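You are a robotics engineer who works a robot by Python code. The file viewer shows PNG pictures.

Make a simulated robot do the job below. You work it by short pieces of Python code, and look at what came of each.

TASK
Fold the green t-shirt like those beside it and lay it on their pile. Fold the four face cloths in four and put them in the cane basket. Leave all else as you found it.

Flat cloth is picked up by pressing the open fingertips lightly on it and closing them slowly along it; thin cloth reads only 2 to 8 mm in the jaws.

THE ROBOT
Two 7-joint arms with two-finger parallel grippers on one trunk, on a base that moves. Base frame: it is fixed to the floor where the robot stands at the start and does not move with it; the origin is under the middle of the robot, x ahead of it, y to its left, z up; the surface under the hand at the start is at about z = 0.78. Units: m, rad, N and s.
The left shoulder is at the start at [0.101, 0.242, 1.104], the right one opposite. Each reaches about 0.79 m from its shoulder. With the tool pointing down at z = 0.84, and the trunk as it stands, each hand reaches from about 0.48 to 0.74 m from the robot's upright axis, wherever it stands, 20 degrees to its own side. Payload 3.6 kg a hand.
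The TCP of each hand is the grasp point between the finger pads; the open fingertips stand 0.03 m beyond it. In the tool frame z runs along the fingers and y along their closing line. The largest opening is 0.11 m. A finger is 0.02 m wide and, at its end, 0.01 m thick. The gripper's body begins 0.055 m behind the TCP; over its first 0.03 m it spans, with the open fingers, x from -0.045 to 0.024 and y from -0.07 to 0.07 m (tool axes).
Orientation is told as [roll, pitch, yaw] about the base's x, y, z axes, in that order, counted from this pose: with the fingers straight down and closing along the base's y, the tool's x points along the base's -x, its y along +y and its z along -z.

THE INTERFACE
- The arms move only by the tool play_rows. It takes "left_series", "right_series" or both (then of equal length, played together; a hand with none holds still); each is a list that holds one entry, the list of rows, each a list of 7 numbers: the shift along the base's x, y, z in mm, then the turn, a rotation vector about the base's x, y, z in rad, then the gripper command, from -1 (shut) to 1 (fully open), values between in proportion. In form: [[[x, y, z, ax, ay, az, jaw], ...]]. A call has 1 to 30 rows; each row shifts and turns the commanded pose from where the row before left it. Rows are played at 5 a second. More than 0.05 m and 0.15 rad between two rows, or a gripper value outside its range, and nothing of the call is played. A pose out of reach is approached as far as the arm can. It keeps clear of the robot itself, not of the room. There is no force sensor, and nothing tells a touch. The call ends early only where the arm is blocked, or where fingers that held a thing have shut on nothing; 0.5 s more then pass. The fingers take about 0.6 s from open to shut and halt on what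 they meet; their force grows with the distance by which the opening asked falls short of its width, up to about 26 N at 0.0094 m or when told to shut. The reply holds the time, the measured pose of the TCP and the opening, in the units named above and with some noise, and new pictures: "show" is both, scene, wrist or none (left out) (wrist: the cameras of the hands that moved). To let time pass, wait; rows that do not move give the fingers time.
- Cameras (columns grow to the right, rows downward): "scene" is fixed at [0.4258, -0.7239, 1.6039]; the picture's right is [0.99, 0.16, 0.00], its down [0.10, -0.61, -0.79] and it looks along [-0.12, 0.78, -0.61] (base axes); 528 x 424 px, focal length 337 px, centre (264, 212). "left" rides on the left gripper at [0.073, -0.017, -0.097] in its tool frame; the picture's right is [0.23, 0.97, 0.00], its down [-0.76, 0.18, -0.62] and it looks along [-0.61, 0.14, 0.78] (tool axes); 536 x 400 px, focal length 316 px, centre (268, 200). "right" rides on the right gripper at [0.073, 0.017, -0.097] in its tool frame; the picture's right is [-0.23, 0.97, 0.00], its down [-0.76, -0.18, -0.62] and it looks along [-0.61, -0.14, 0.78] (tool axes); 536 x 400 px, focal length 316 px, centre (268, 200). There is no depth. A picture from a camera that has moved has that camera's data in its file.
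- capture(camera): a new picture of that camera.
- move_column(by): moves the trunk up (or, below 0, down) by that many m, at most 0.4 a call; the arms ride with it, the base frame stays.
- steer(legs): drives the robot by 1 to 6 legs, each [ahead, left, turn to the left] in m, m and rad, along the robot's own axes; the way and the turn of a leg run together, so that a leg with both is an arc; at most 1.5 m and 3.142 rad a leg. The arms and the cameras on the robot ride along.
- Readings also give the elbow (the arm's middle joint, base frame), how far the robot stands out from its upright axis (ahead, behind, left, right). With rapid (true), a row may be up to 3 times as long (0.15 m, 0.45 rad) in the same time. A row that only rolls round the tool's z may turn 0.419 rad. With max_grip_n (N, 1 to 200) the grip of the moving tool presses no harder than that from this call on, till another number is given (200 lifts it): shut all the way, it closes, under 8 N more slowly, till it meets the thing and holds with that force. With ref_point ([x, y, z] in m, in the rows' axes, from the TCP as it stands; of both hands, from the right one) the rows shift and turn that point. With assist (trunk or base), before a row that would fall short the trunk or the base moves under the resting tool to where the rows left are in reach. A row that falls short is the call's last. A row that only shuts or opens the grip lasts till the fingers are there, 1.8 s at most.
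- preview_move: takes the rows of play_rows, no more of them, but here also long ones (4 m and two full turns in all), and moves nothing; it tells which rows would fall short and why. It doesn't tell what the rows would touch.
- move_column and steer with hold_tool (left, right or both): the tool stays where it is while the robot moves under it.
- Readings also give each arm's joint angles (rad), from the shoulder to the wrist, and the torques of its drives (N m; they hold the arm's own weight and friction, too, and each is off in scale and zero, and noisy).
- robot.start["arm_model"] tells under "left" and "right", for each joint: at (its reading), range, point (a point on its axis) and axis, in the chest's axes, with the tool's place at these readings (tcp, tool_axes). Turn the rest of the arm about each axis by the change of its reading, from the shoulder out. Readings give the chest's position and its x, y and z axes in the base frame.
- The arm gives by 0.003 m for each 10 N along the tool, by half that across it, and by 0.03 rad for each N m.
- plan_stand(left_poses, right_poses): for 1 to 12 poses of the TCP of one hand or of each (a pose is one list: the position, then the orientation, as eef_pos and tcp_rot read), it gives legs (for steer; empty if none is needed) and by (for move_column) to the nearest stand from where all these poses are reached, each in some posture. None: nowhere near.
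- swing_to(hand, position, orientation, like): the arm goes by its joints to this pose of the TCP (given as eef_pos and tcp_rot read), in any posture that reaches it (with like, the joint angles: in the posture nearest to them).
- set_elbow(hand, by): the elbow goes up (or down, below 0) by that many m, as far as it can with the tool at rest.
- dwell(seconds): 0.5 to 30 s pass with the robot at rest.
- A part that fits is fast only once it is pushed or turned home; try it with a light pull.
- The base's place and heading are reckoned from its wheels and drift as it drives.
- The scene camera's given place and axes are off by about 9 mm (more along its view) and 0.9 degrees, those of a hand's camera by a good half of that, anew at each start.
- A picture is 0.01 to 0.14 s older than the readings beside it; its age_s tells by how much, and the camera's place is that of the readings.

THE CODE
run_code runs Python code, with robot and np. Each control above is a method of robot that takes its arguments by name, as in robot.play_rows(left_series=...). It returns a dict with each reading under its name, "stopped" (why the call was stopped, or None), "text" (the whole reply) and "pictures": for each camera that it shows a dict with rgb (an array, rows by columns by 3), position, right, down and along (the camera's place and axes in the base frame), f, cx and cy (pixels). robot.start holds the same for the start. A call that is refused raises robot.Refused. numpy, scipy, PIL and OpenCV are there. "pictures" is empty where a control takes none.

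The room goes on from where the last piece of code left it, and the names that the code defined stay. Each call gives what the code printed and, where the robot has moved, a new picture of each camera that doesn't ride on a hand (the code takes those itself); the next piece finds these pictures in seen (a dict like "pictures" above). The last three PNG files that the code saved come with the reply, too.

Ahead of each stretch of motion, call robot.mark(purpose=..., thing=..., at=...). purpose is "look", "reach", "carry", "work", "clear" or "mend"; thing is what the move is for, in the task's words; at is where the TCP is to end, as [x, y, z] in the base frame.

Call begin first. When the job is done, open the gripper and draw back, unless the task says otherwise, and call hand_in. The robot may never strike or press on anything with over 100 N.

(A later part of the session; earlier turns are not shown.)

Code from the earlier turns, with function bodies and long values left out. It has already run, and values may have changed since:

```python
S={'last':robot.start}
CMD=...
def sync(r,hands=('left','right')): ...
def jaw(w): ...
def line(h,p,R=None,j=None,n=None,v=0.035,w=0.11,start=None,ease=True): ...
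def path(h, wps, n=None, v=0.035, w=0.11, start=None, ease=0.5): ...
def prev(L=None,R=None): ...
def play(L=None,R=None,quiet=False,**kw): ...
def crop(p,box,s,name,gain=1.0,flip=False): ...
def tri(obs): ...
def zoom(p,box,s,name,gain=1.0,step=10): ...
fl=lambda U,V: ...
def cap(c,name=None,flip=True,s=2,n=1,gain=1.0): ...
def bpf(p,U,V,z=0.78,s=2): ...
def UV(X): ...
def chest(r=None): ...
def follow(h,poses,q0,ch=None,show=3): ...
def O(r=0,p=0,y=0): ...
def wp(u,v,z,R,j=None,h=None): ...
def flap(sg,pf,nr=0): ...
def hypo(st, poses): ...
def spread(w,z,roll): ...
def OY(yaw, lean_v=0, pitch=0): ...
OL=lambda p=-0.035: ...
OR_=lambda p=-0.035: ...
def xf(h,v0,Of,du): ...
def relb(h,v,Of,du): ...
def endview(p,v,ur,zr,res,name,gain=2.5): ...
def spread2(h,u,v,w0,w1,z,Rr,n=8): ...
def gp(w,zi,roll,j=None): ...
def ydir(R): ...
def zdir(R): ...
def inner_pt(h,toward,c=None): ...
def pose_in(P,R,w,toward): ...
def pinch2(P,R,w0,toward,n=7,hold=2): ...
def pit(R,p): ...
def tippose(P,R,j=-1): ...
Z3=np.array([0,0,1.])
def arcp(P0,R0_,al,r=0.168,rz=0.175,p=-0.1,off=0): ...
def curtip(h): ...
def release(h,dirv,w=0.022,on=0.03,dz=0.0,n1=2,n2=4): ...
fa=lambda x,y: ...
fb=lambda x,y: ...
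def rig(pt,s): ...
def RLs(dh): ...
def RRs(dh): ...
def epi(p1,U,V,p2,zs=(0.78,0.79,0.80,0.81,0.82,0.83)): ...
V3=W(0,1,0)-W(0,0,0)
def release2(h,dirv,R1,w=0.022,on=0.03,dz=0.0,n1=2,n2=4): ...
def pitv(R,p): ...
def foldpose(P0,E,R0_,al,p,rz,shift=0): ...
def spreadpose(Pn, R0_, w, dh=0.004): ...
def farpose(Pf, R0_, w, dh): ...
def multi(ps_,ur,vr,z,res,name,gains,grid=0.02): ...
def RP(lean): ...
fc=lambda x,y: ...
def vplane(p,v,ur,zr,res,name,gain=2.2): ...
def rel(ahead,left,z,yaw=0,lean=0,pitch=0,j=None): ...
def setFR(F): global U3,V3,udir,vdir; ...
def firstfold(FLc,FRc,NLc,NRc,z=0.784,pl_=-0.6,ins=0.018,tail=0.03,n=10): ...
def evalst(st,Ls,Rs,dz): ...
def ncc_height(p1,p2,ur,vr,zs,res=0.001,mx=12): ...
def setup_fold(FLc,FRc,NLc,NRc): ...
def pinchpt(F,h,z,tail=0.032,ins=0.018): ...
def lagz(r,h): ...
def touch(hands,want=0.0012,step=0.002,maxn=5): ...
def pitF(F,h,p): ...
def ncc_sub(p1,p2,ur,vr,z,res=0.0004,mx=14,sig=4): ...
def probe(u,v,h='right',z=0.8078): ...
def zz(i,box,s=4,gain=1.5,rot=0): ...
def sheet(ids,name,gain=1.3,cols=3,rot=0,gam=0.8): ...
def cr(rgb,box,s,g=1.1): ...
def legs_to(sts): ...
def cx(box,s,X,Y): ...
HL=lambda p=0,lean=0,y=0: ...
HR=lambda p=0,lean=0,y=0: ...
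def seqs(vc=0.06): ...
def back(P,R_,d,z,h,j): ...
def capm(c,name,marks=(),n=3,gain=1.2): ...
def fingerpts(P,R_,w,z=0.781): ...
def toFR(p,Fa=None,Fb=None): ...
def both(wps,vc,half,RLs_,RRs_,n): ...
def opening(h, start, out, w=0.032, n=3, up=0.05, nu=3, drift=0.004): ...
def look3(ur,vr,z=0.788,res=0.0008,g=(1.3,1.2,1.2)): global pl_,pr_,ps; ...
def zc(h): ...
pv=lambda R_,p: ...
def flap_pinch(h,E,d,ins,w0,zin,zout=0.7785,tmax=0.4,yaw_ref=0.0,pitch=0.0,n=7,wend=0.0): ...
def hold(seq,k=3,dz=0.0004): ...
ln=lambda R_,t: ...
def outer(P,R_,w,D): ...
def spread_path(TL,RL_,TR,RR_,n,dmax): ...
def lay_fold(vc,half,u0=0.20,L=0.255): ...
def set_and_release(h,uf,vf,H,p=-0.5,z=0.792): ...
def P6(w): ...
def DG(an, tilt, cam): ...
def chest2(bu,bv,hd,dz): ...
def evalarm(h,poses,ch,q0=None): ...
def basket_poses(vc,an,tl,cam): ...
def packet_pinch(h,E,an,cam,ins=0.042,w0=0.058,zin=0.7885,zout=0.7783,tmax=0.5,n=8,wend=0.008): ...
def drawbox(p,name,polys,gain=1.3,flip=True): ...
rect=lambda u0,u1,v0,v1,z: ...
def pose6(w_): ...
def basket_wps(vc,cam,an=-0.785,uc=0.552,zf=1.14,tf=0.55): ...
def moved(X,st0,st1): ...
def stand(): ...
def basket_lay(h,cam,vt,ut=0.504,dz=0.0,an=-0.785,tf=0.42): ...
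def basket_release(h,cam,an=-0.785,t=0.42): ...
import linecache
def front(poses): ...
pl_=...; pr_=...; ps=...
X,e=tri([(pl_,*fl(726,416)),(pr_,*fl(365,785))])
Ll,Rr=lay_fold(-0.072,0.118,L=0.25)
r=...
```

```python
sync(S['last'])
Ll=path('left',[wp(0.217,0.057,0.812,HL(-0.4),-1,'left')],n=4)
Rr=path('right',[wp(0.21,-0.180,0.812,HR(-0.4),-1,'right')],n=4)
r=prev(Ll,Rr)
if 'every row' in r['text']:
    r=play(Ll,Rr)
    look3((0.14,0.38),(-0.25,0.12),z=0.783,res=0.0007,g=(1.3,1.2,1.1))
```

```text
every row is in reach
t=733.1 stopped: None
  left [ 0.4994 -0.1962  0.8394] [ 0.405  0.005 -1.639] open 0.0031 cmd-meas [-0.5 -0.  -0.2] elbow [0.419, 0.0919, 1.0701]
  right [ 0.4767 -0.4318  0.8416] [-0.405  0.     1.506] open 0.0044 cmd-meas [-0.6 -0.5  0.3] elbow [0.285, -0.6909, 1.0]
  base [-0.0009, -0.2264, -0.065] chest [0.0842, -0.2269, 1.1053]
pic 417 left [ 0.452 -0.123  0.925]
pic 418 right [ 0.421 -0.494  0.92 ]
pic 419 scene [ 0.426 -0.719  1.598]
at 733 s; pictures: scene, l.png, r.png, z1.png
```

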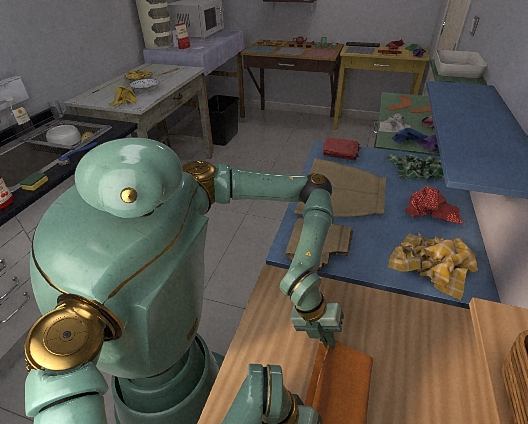

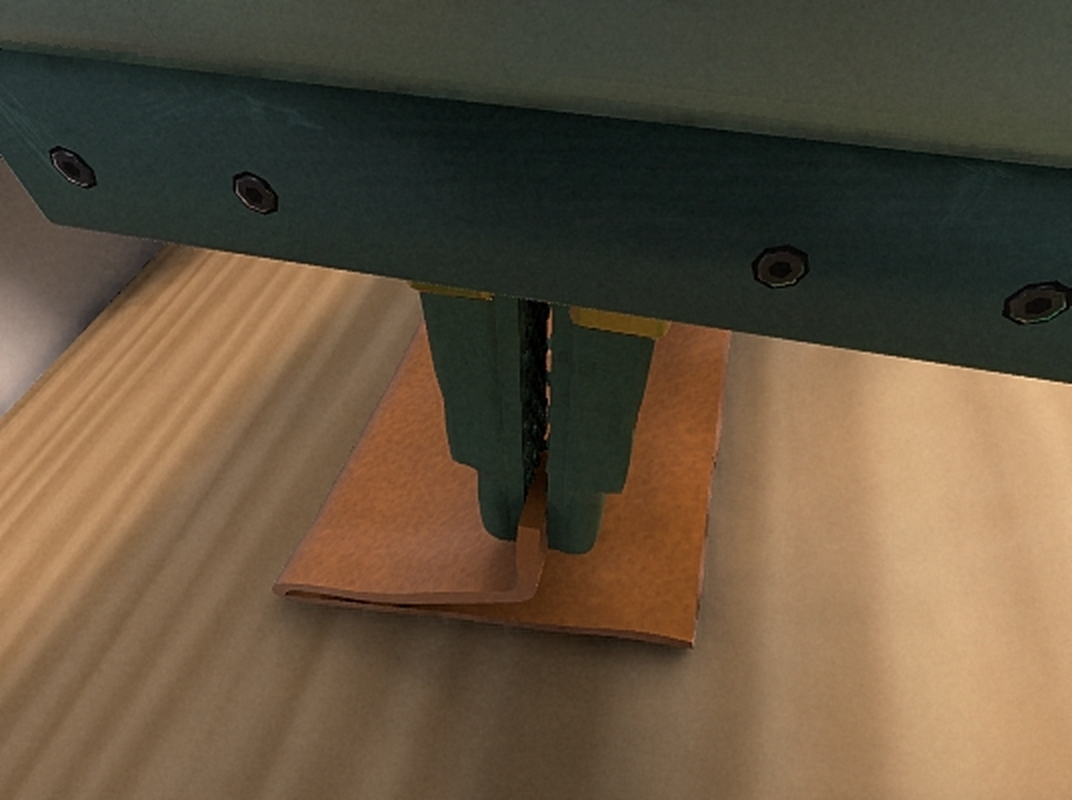

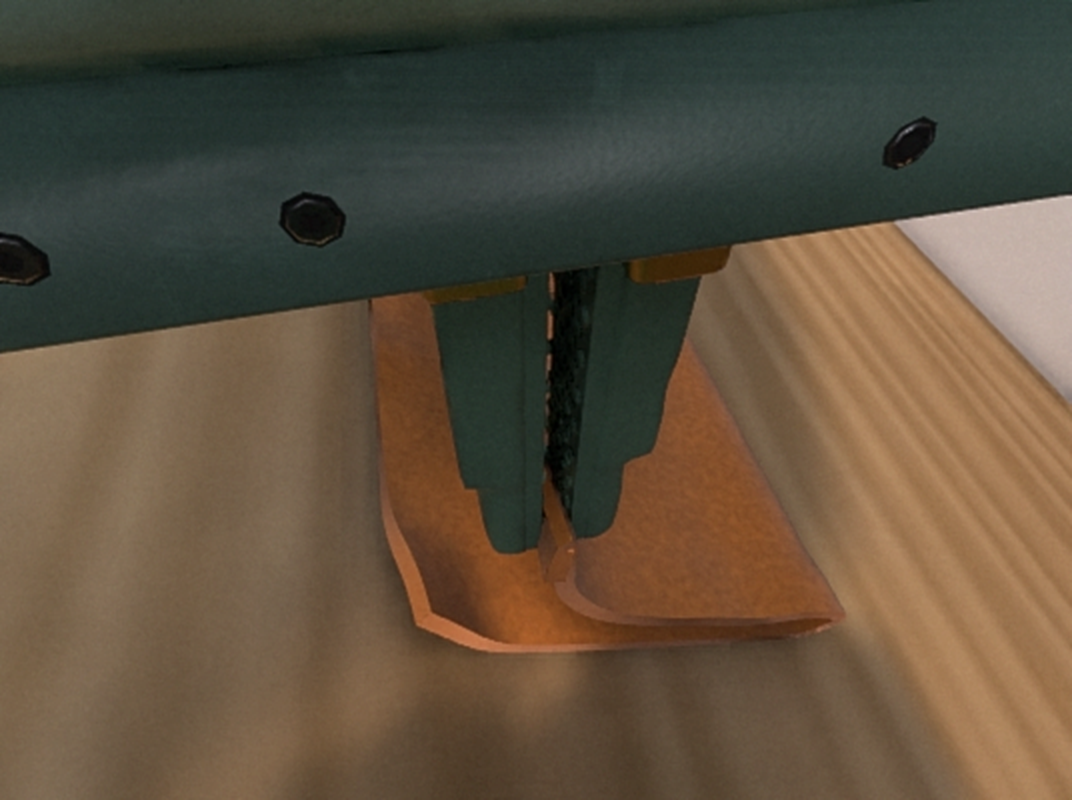

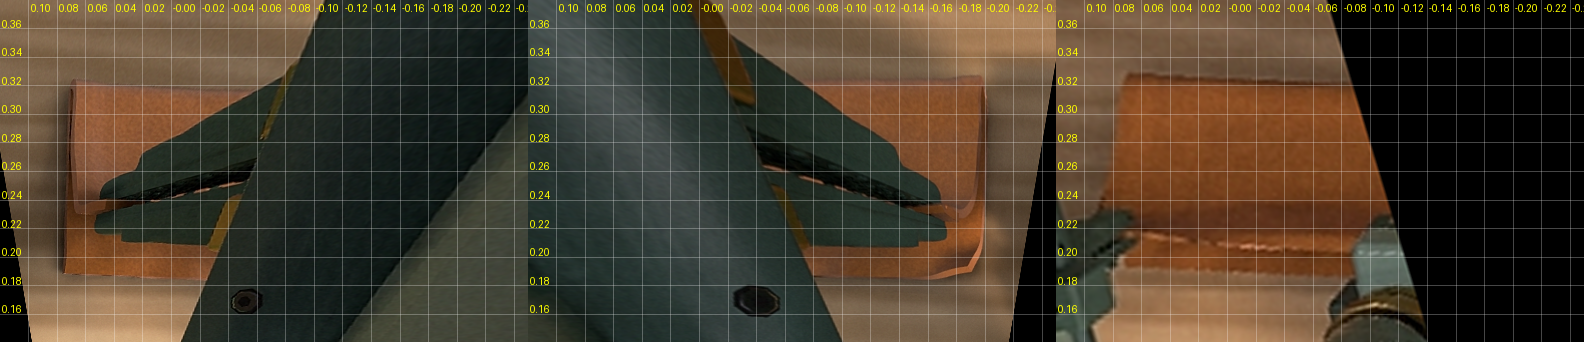

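```python
sync(S['last'])
Ll=set_and_release('left',0.207,0.058,HL); Rr=set_and_release('right',0.202,-0.180,HR)
r=prev(Ll,Rr)
if 'every row' in r['text']:
    robot.mark(purpose='work',thing='orange face cloth',at=[float(x) for x in Rr[2][0]])
    r=play(Ll[:3],Rr[:3],quiet=True)
    robot.mark(purpose='clear',thing='orange face cloth',at=[float(x) for x in Rr[-1][0]])
    r=play(Ll[3:],Rr[3:])
    look3((0.14,0.38),(-0.25,0.12),z=0.786,res=0.0007,g=(1.3,1.2,1.1))
```

```text
every row is in reach
t=736.0 stopped: None
  left [ 0.5029 -0.1956  0.8993] [ 0.244 -0.002 -1.637] open 0.0441 cmd-meas [ 0.3  0.1 -0.2] elbow [0.4201, 0.0941, 1.1111]
  right [ 0.482  -0.4331  0.8996] [-0.246  0.002  1.504] open 0.0444 cmd-meas [ 0.3  0.4 -0.5] elbow [0.307, -0.6861, 1.042]
  base [-0.0009, -0.2264, -0.065] chest [0.0841, -0.2271, 1.1053]
pic 420 left [ 0.47  -0.123  0.992]
pic 421 right [ 0.439 -0.496  0.985]
pic 422 scene [ 0.426 -0.719  1.598]
at 736 s; pictures: scene, l.png, r.png, z1.png
```

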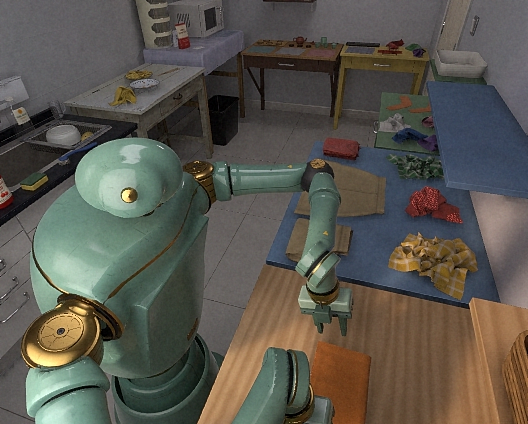

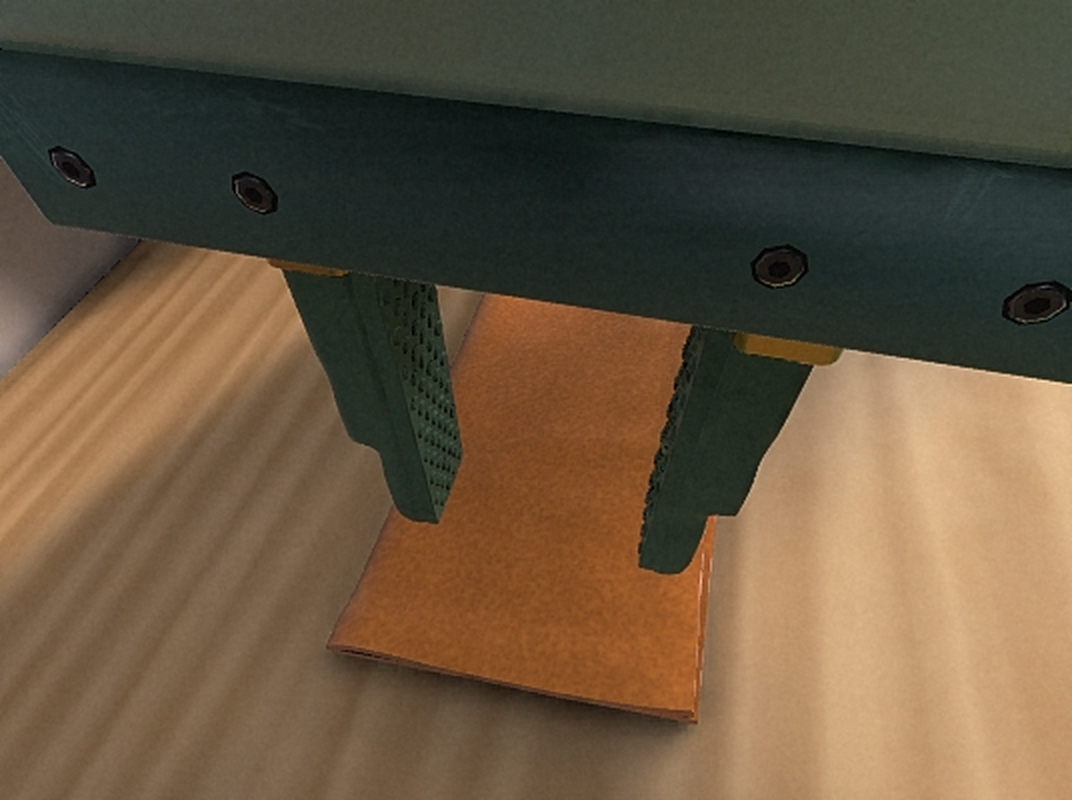

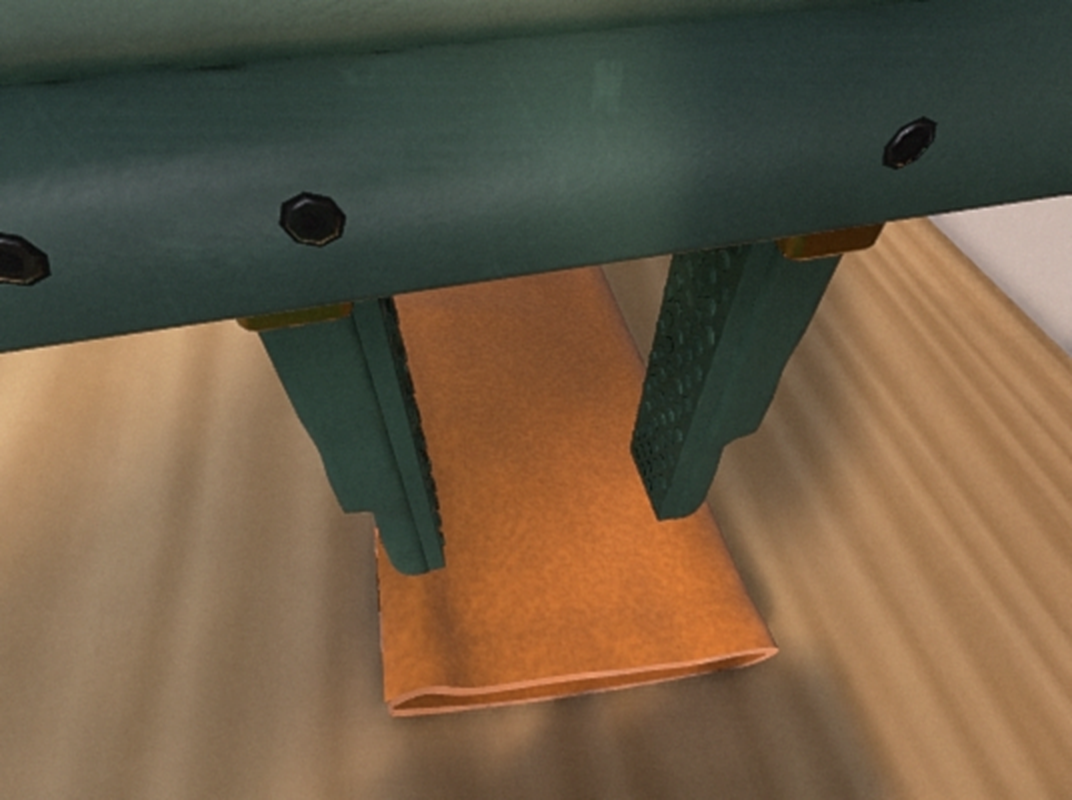

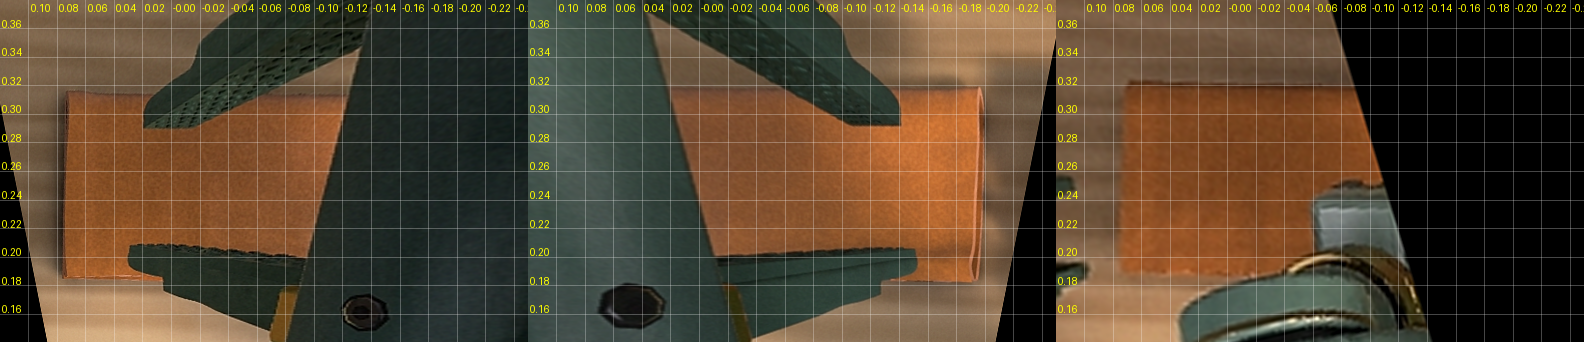

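```python
sync(S['last'])
print(UV(bpf(pr_,590,697,0.781)).round(4),UV(bpf(pl_,520,683,0.785)).round(4))
fp,Rf0=flap_pinch('right',(0.25,-0.1985),(0,1),0.028,0.04,0.7835,zout=0.7783,tmax=0.3)
Rr=path('right',[(fp[0][0]+Z3*0.03,fp[0][1],fp[0][2])],n=14,ease=0.3)
Rr+=line('right',*fp[0],n=3,start=Rr[-1])
Ll=path('left',[wp(0.19,0.30,0.93,O(0,-0.3,-0.8),jaw(0.06))],n=14,ease=0.4)
r=prev(Ll,Rr+fp)
if 'every row' in r['text']:
    robot.mark(purpose='reach',thing='orange face cloth',at=[float(x) for x in Rr[-1][0]])
    r=play(Ll,Rr,max_grip_n=10)
    pl_=capm('left','/tmp/l.png',gain=1.3); pr_=capm('right','/tmp/r.png',gain=1.2)
```

```text
[ 0.2466 -0.1986  0.781 ] [0.2414 0.0734 0.785 ]
every row is in reach
t=739.8 stopped: None
  left [0.4944 0.0543 0.959 ] [ 0.007 -0.298 -0.869] open 0.0592 cmd-meas [-0.3 -0.3 -0.3] elbow [0.2501, 0.2969, 1.1133]
  right [ 0.5273 -0.4494  0.8139] [ 0.127  0.002 -0.07 ] open 0.0413 cmd-meas [-0.6 -0.5 -1. ] elbow [0.3149, -0.6709, 1.021]
  base [-0.0009, -0.2264, -0.065] chest [0.0837, -0.2267, 1.1056]
pic 423 left [0.421 0.118 1.033]
pic 424 right [ 0.462 -0.44   0.908]
at 740 s; pictures: scene, l.png, r.png
```

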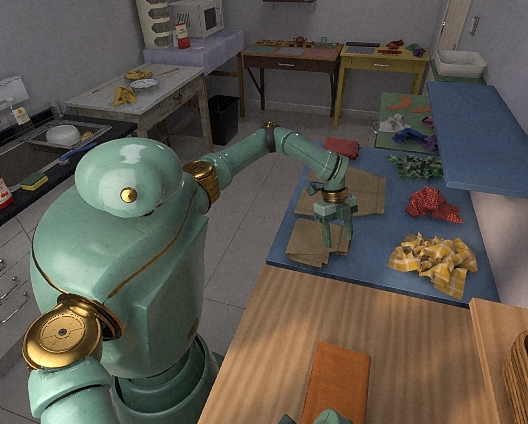

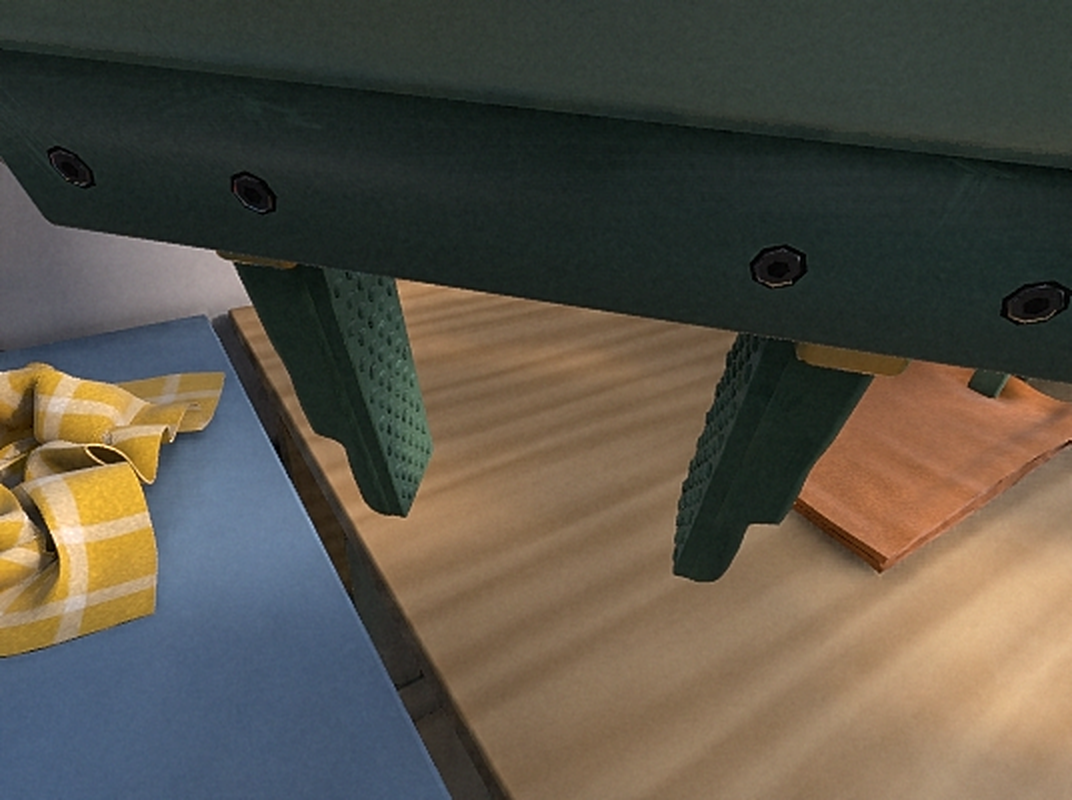

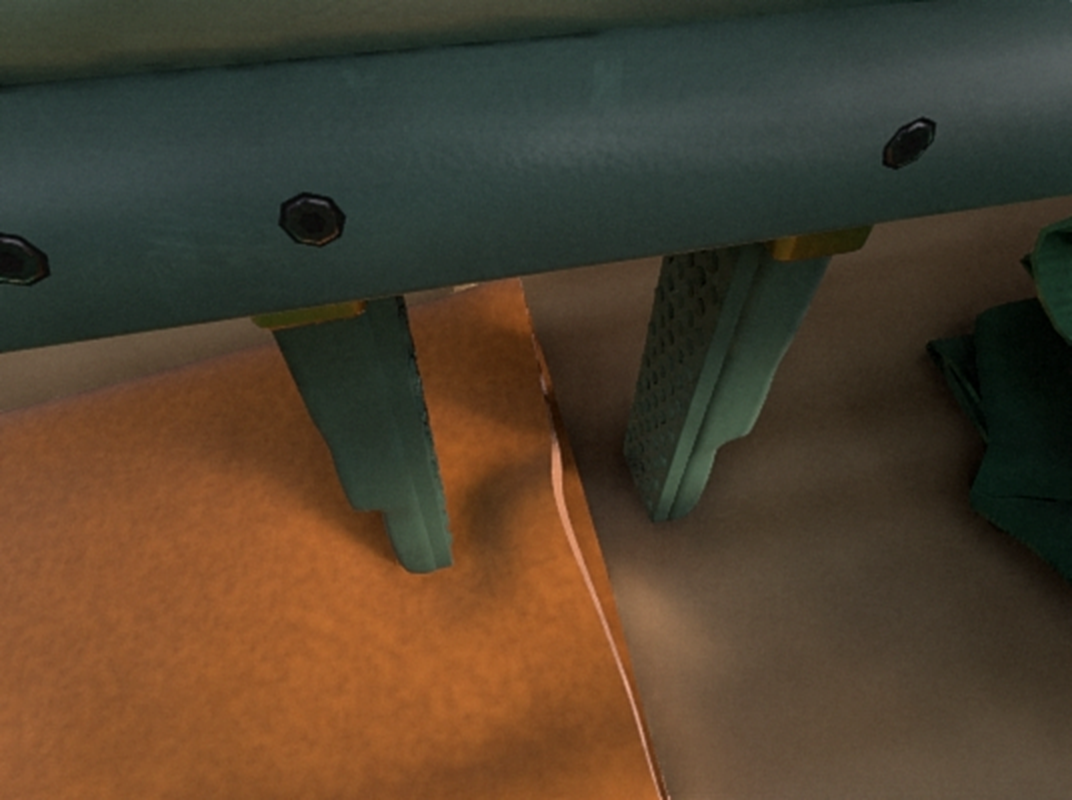

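```python
robot.mark(purpose='work',thing='orange face cloth',at=[float(x) for x in fp[-1][0]])
seq=hold(fp[1:],3,0.0006)
r=play(None,seq,quiet=True); print(r['right_opening'])
if r['right_opening']>0.003:
    u0,v0,_=UV(curtip('right'))
    Rr=path('right',[wp(u0,v0+0.008,0.812,CMD['right']['R'],-1),wp(u0+0.001,v0+0.026,0.838,ln(Rf0,0.15),-1)],n=4,ease=0.3)
    r=play(None,Rr)
pr_=capm('right','/tmp/r.png',gain=1.2,n=3); pl_=capm('left','/tmp/l.png',gain=1.3)
```

```text
0.0076
t=743.5 stopped: None
  left [0.4947 0.0543 0.9587] [ 0.007 -0.297 -0.869] open 0.0592 cmd-meas [-0.6 -0.3 -0. ] elbow [0.2501, 0.2969, 1.1133]
  right [ 0.5314 -0.4046  0.8666] [ 0.148  0.003 -0.063] open 0.0063 cmd-meas [-0.7 -0.2  1.1] elbow [0.339, -0.6501, 1.0471]
  base [-0.0009, -0.2264, -0.065] chest [0.0841, -0.2267, 1.1054]
pic 425 right [ 0.466 -0.397  0.961]
pic 426 left [0.421 0.119 1.033]
at 744 s; pictures: scene, r.png, l.png
```

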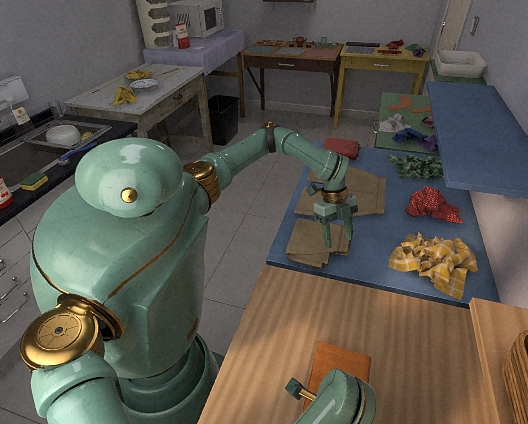

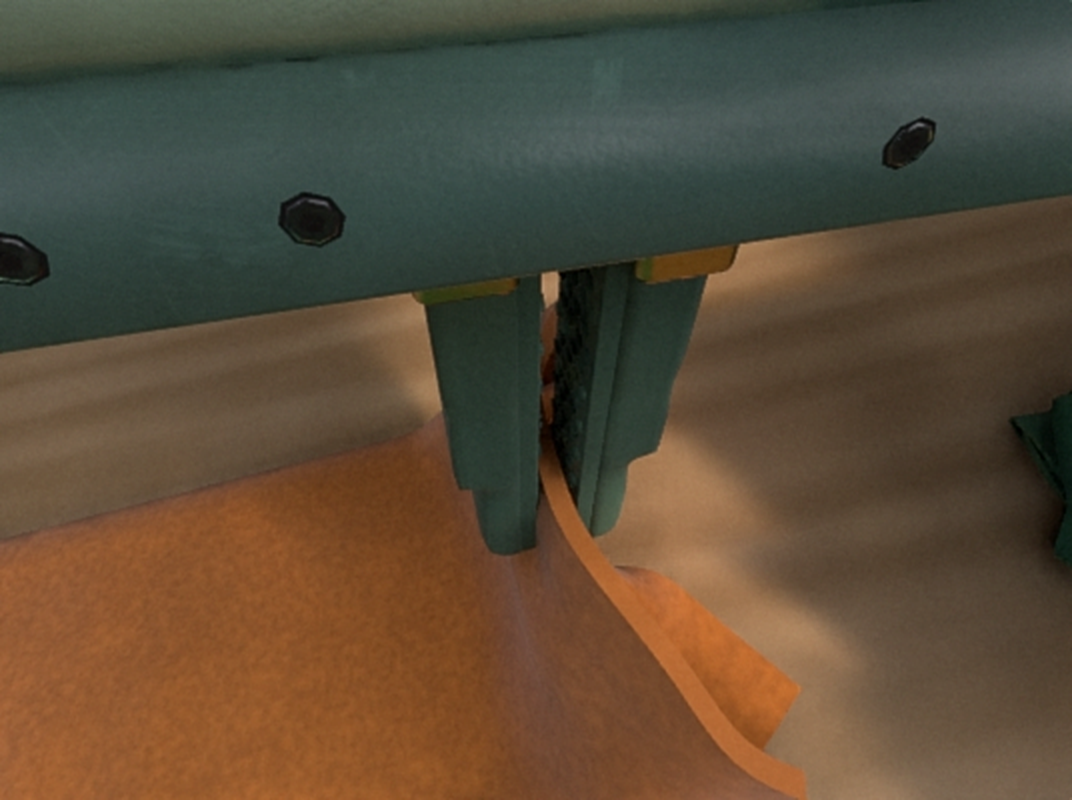

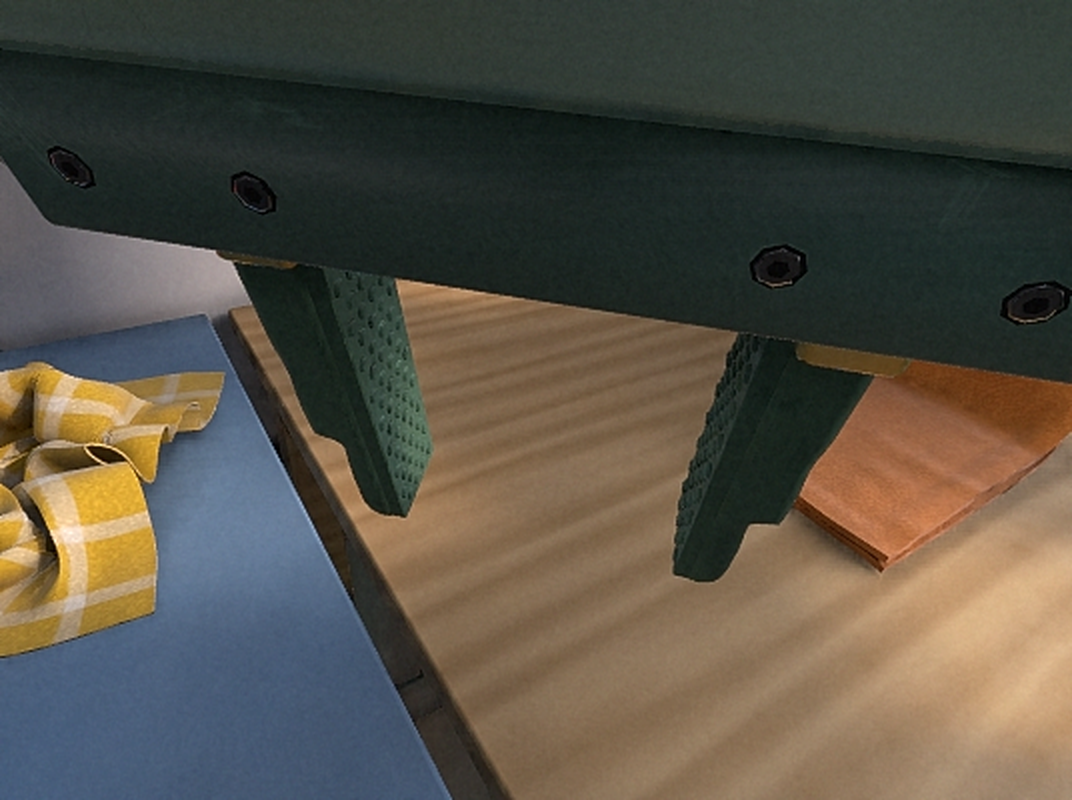

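```python
sync(S['last'])
Rr=path('right',[wp(0.251,-0.105,0.862,Rf0,-1),wp(0.251,-0.06,0.871,ln(Rf0,-0.1),-1),wp(0.251,-0.008,0.858,ln(Rf0,-0.22),-1),wp(0.251,0.034,0.825,ln(Rf0,-0.33),-1)],n=10,ease=0.3)
r=prev(None,Rr)
if 'every row' in r['text']:
    robot.mark(purpose='work',thing='orange face cloth',at=[float(x) for x in Rr[-1][0]])
    r=play(None,Rr)
    look3((0.14,0.36),(-0.14,0.14),z=0.784,res=0.0006,g=(1.3,1.2,1.1))
```

```text
every row is in reach
t=746.1 stopped: None
  left [0.4947 0.0543 0.9588] [ 0.007 -0.299 -0.869] open 0.0592 cmd-meas [ 0.   0.  -0.1] elbow [0.2501, 0.2969, 1.1133]
  right [ 0.5428 -0.2127  0.8537] [-0.333  0.    -0.072] open 0.006 cmd-meas [ 0.8  0.2 -0.3] elbow [0.3911, -0.391, 1.077]
  base [-0.0009, -0.2264, -0.065] chest [0.0841, -0.2266, 1.1054]
pic 427 left [0.421 0.118 1.033]
pic 428 right [ 0.48  -0.162  0.936]
pic 429 scene [ 0.426 -0.719  1.598]
at 746 s; pictures: scene, l.png, r.png, z1.png
```

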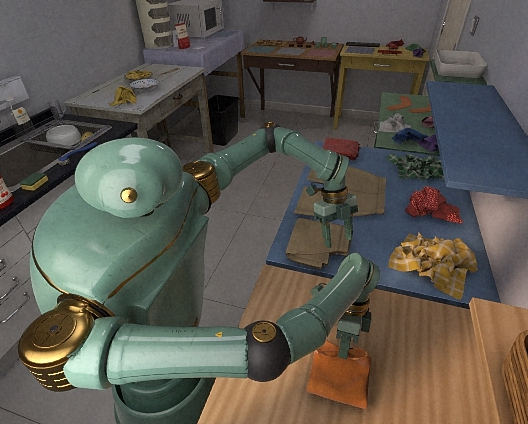

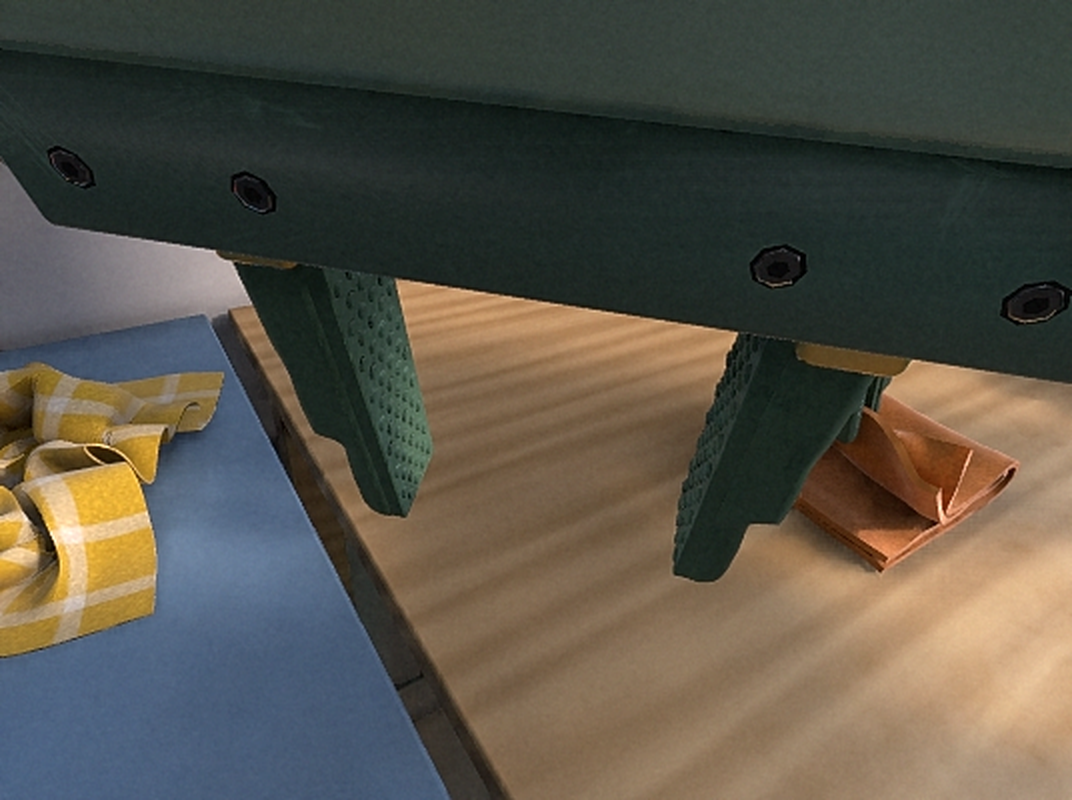

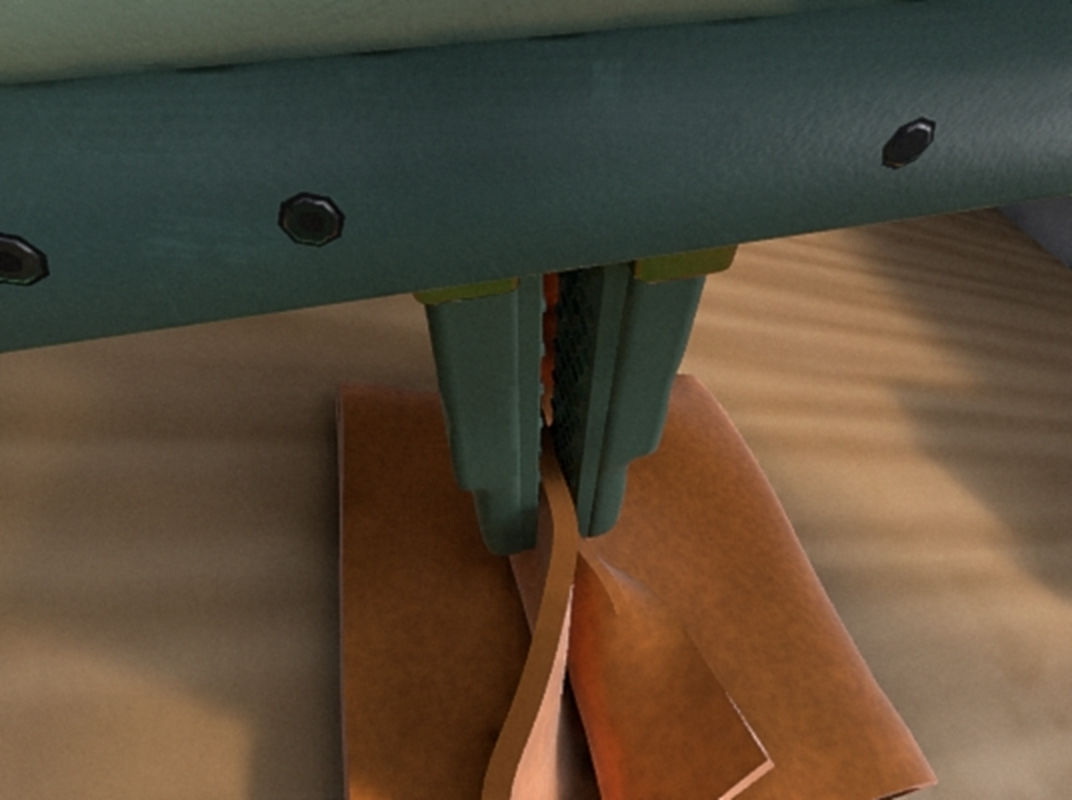

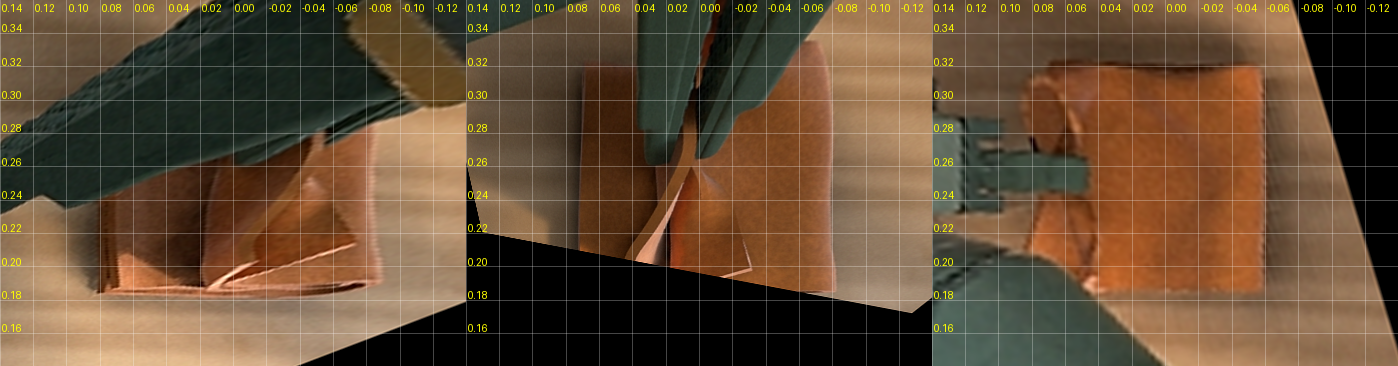

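```python
sync(S['last'])
for l,pt in ((-0.4,0),(-0.6,0),(-0.6,-0.15),(-0.75,-0.2)):
    Re=pv(ln(Rf0,l),pt)
    Rr=path('right',[wp(0.251,0.054,0.80,Re,-1,'right')],n=5)+[wp(0.251,0.085,0.81,Re,-1,'right')]
    print(l,pt); r=prev(None,Rr); o=follow('right',Rr,S['last']['right_joint angles'],chest(),show=0); print([(round(x[1],3),round(x[3],2)) for x in o[-2:]])
crop(pl_,(10,100,140,230),8,'/tmp/z1.png',1.6,True); zoom(ps,(295,335,380,415),11,'/tmp/z2.png',1.3)
```

```text
-0.4 0
right hand would fall short: row 6 (row 6: joint 2 at its end (1 is at the shoulder); short by 0.029 m and 0.0 rad; the last pose is in reach with the trunk moved by -0.15 m; with assist the robot looks for a place from which the rows are in reach)
[(np.float64(0.0), np.float64(0.01)), (np.float64(0.099), np.float64(0.0))]
-0.6 0
right hand would fall short: row 3, 4, 5, 6 (row 3: joint 2 at its end (1 is at the shoulder); short by 0.005 m and 0.035 rad; no clear posture reaches the last pose from here; it does with the base 0.071 m ahead and 0.071 to the left; it does with the tool turned by [0.349, -0.332, 0.209] rad about the base axes; with assist the robot looks for a place from which the rows are in reach)
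[(np.float64(0.197), np.float64(0.0)), (np.float64(0.161), np.float64(0.0))]
-0.6 -0.15
right hand would fall short: row 4, 5, 6 (row 4: joint 2 at its end (1 is at the shoulder); short by 0.008 m and 0.052 rad; no clear posture reaches the last pose from here; it does with the base 0.071 m ahead and 0.071 to the left; it does with the tool turned by [0.524, -0.035, 0.087] rad about the base axes; with assist the robot looks for a place from which the rows are in reach)
[(np.float64(0.077), np.float64(0.0)), (np.float64(0.183), np.float64(0.0))]
-0.75 -0.2
right hand would fall short: row 3, 4, 5, 6 (row 3: joint 2 at its end (1 is at the shoulder); short by 0.007 m and 0.07 rad; no clear posture reaches the last pose from here; it does with the base 0.071 m ahead and 0.071 to the left; it does with the tool turned by [0.297, -0.297, 0.314] rad about the base axes; with assist the robot looks for a place from which the rows are in reach)
[(np.float64(0.169), np.float64(0.0)), (np.float64(0.264), np.float64(0.0))]
at 746 s; pictures: scene, z1.png, z2.png
```

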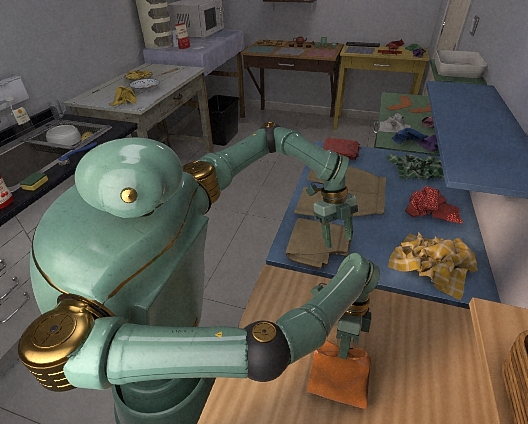

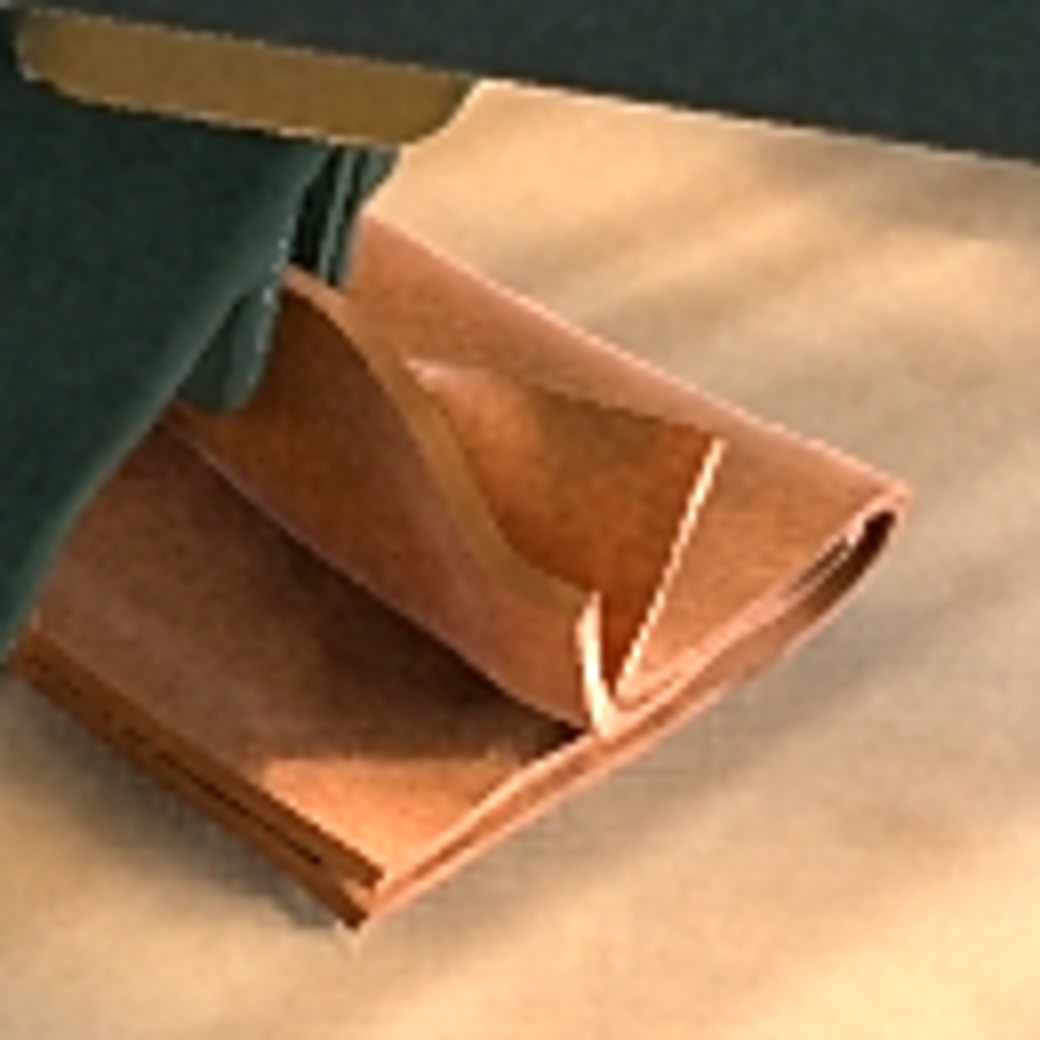

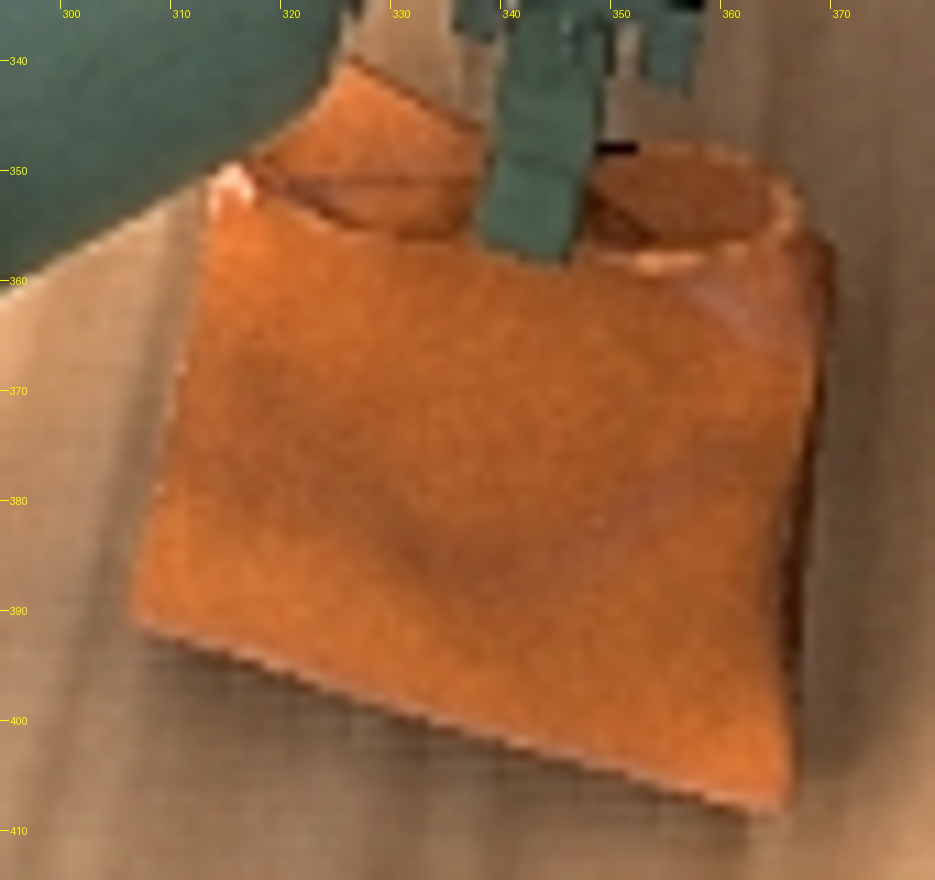

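```python
Re=ln(Rf0,-0.37)
Rr=path('right',[wp(0.251,0.046,0.812,Re,-1),wp(0.251,0.051,0.799,Re,-1,'right')],n=3,ease=0.3)
p,R_,j=Rr[-1]; P=p+0.03*zdir(R_)-V3*0.003
Rr+=[pose_in(P+Z3*0.002,ln(Rf0,-0.33),0.016,-V3),pose_in(P+Z3*0.005,ln(Rf0,-0.27),0.028,-V3),pose_in(P+Z3*0.006+V3*0.004,ln(Rf0,-0.2),0.036,-V3),pose_in(P+Z3*0.005+V3*0.016,ln(Rf0,-0.14),0.036,-V3),pose_in(P+Z3*0.008+V3*0.03,ln(Rf0,-0.08),0.033,-V3)]
Rr+=path('right',[wp(0.235,0.09,0.845,ln(Rf0,-0.1),jaw(0.04)),wp(0.20,0.07,0.885,DG(-1.3,0.15,-1),jaw(0.05))],n=5,start=Rr[-1])
r=prev(None,Rr)
if 'every row' in r['text']:
    robot.mark(purpose='work',thing='orange face cloth',at=[float(x) for x in Rr[2][0]])
    r=play(None,Rr[:3],quiet=True)
    pl_=cap('left',n=2); crop(pl_,(10,80,160,230),7,'/tmp/z2.png',1.6,True); pr_=capm('right','/tmp/r.png',gain=1.3)
```

```text
every row is in reach
pic 430 left [0.421 0.119 1.033]
pic 431 right [ 0.482 -0.141  0.91 ]
at 747 s; pictures: scene, z2.png, r.png
```

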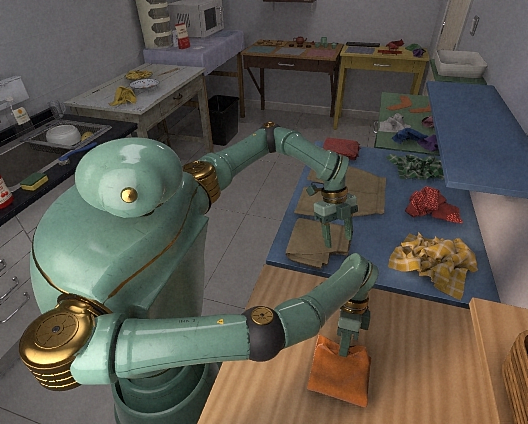

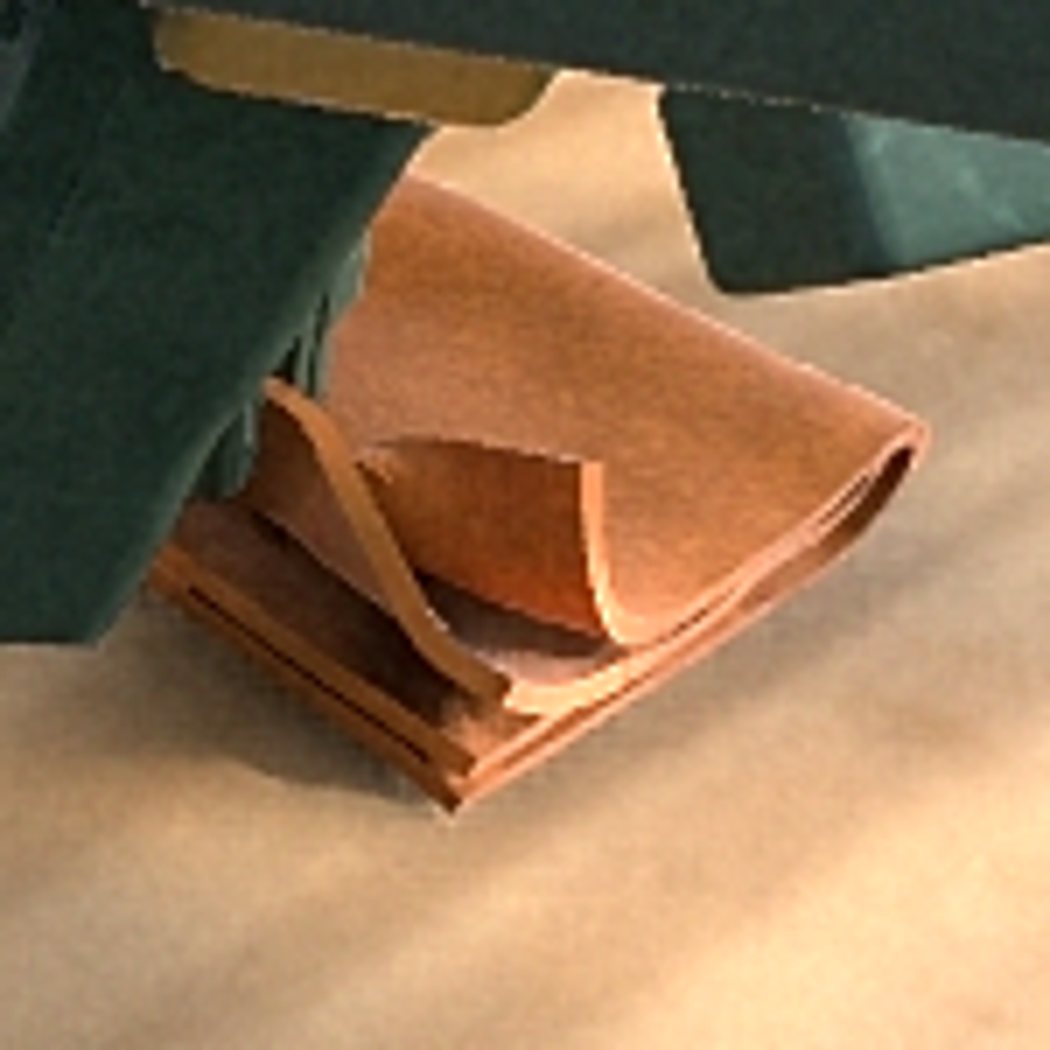

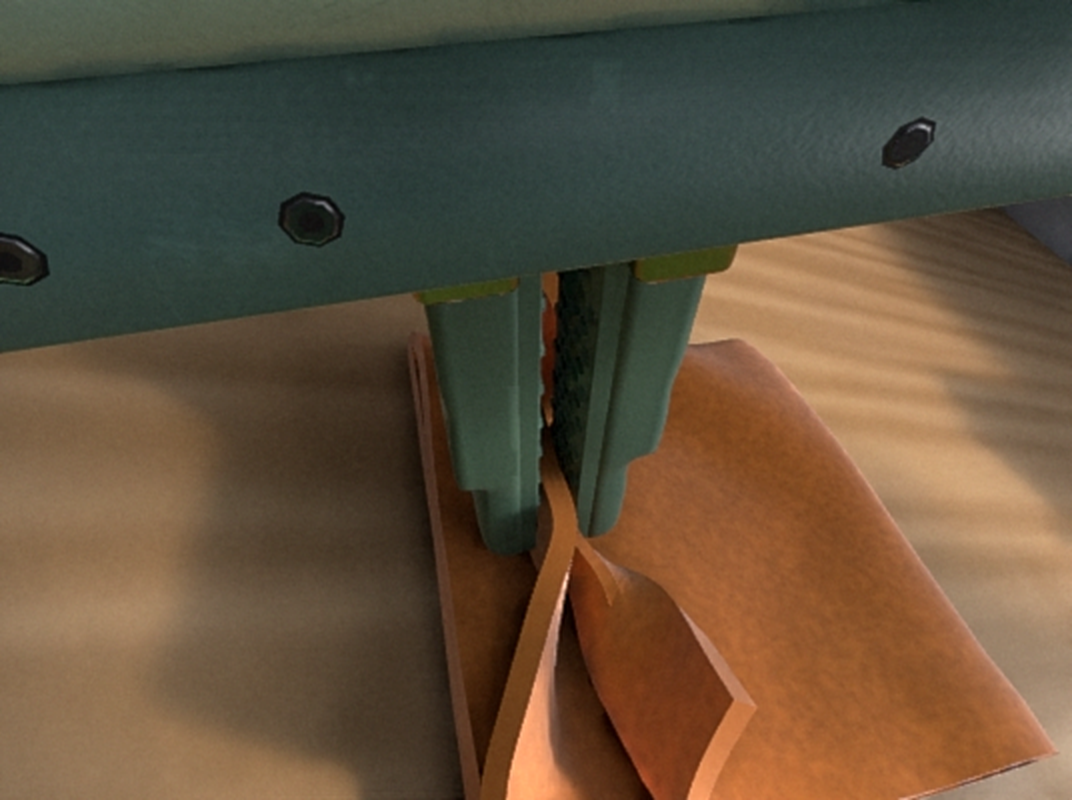

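```python
robot.mark(purpose='clear',thing='orange face cloth',at=[float(x) for x in Rr[-1][0]])
r=play(None,Rr[3:])
look3((0.14,0.36),(-0.14,0.14),z=0.794,res=0.0006,g=(1.3,1.2,1.1))
```

```text
t=749.9 stopped: None
  left [0.4947 0.0545 0.9586] [ 0.007 -0.299 -0.869] open 0.0592 cmd-meas [ 0.  -0.2  0.2] elbow [0.2501, 0.2969, 1.1133]
  right [ 0.494  -0.1789  0.9148] [-0.148 -0.004  0.205] open 0.051 cmd-meas [-0.4  0.4 -0.1] elbow [0.3991, -0.4282, 1.11]
  base [-0.0009, -0.2264, -0.065] chest [0.0841, -0.2265, 1.1054]
pic 432 left [0.421 0.119 1.033]
pic 433 right [ 0.423 -0.163  1.004]
pic 434 scene [ 0.426 -0.719  1.598]
at 750 s; pictures: scene, l.png, r.png, z1.png
```

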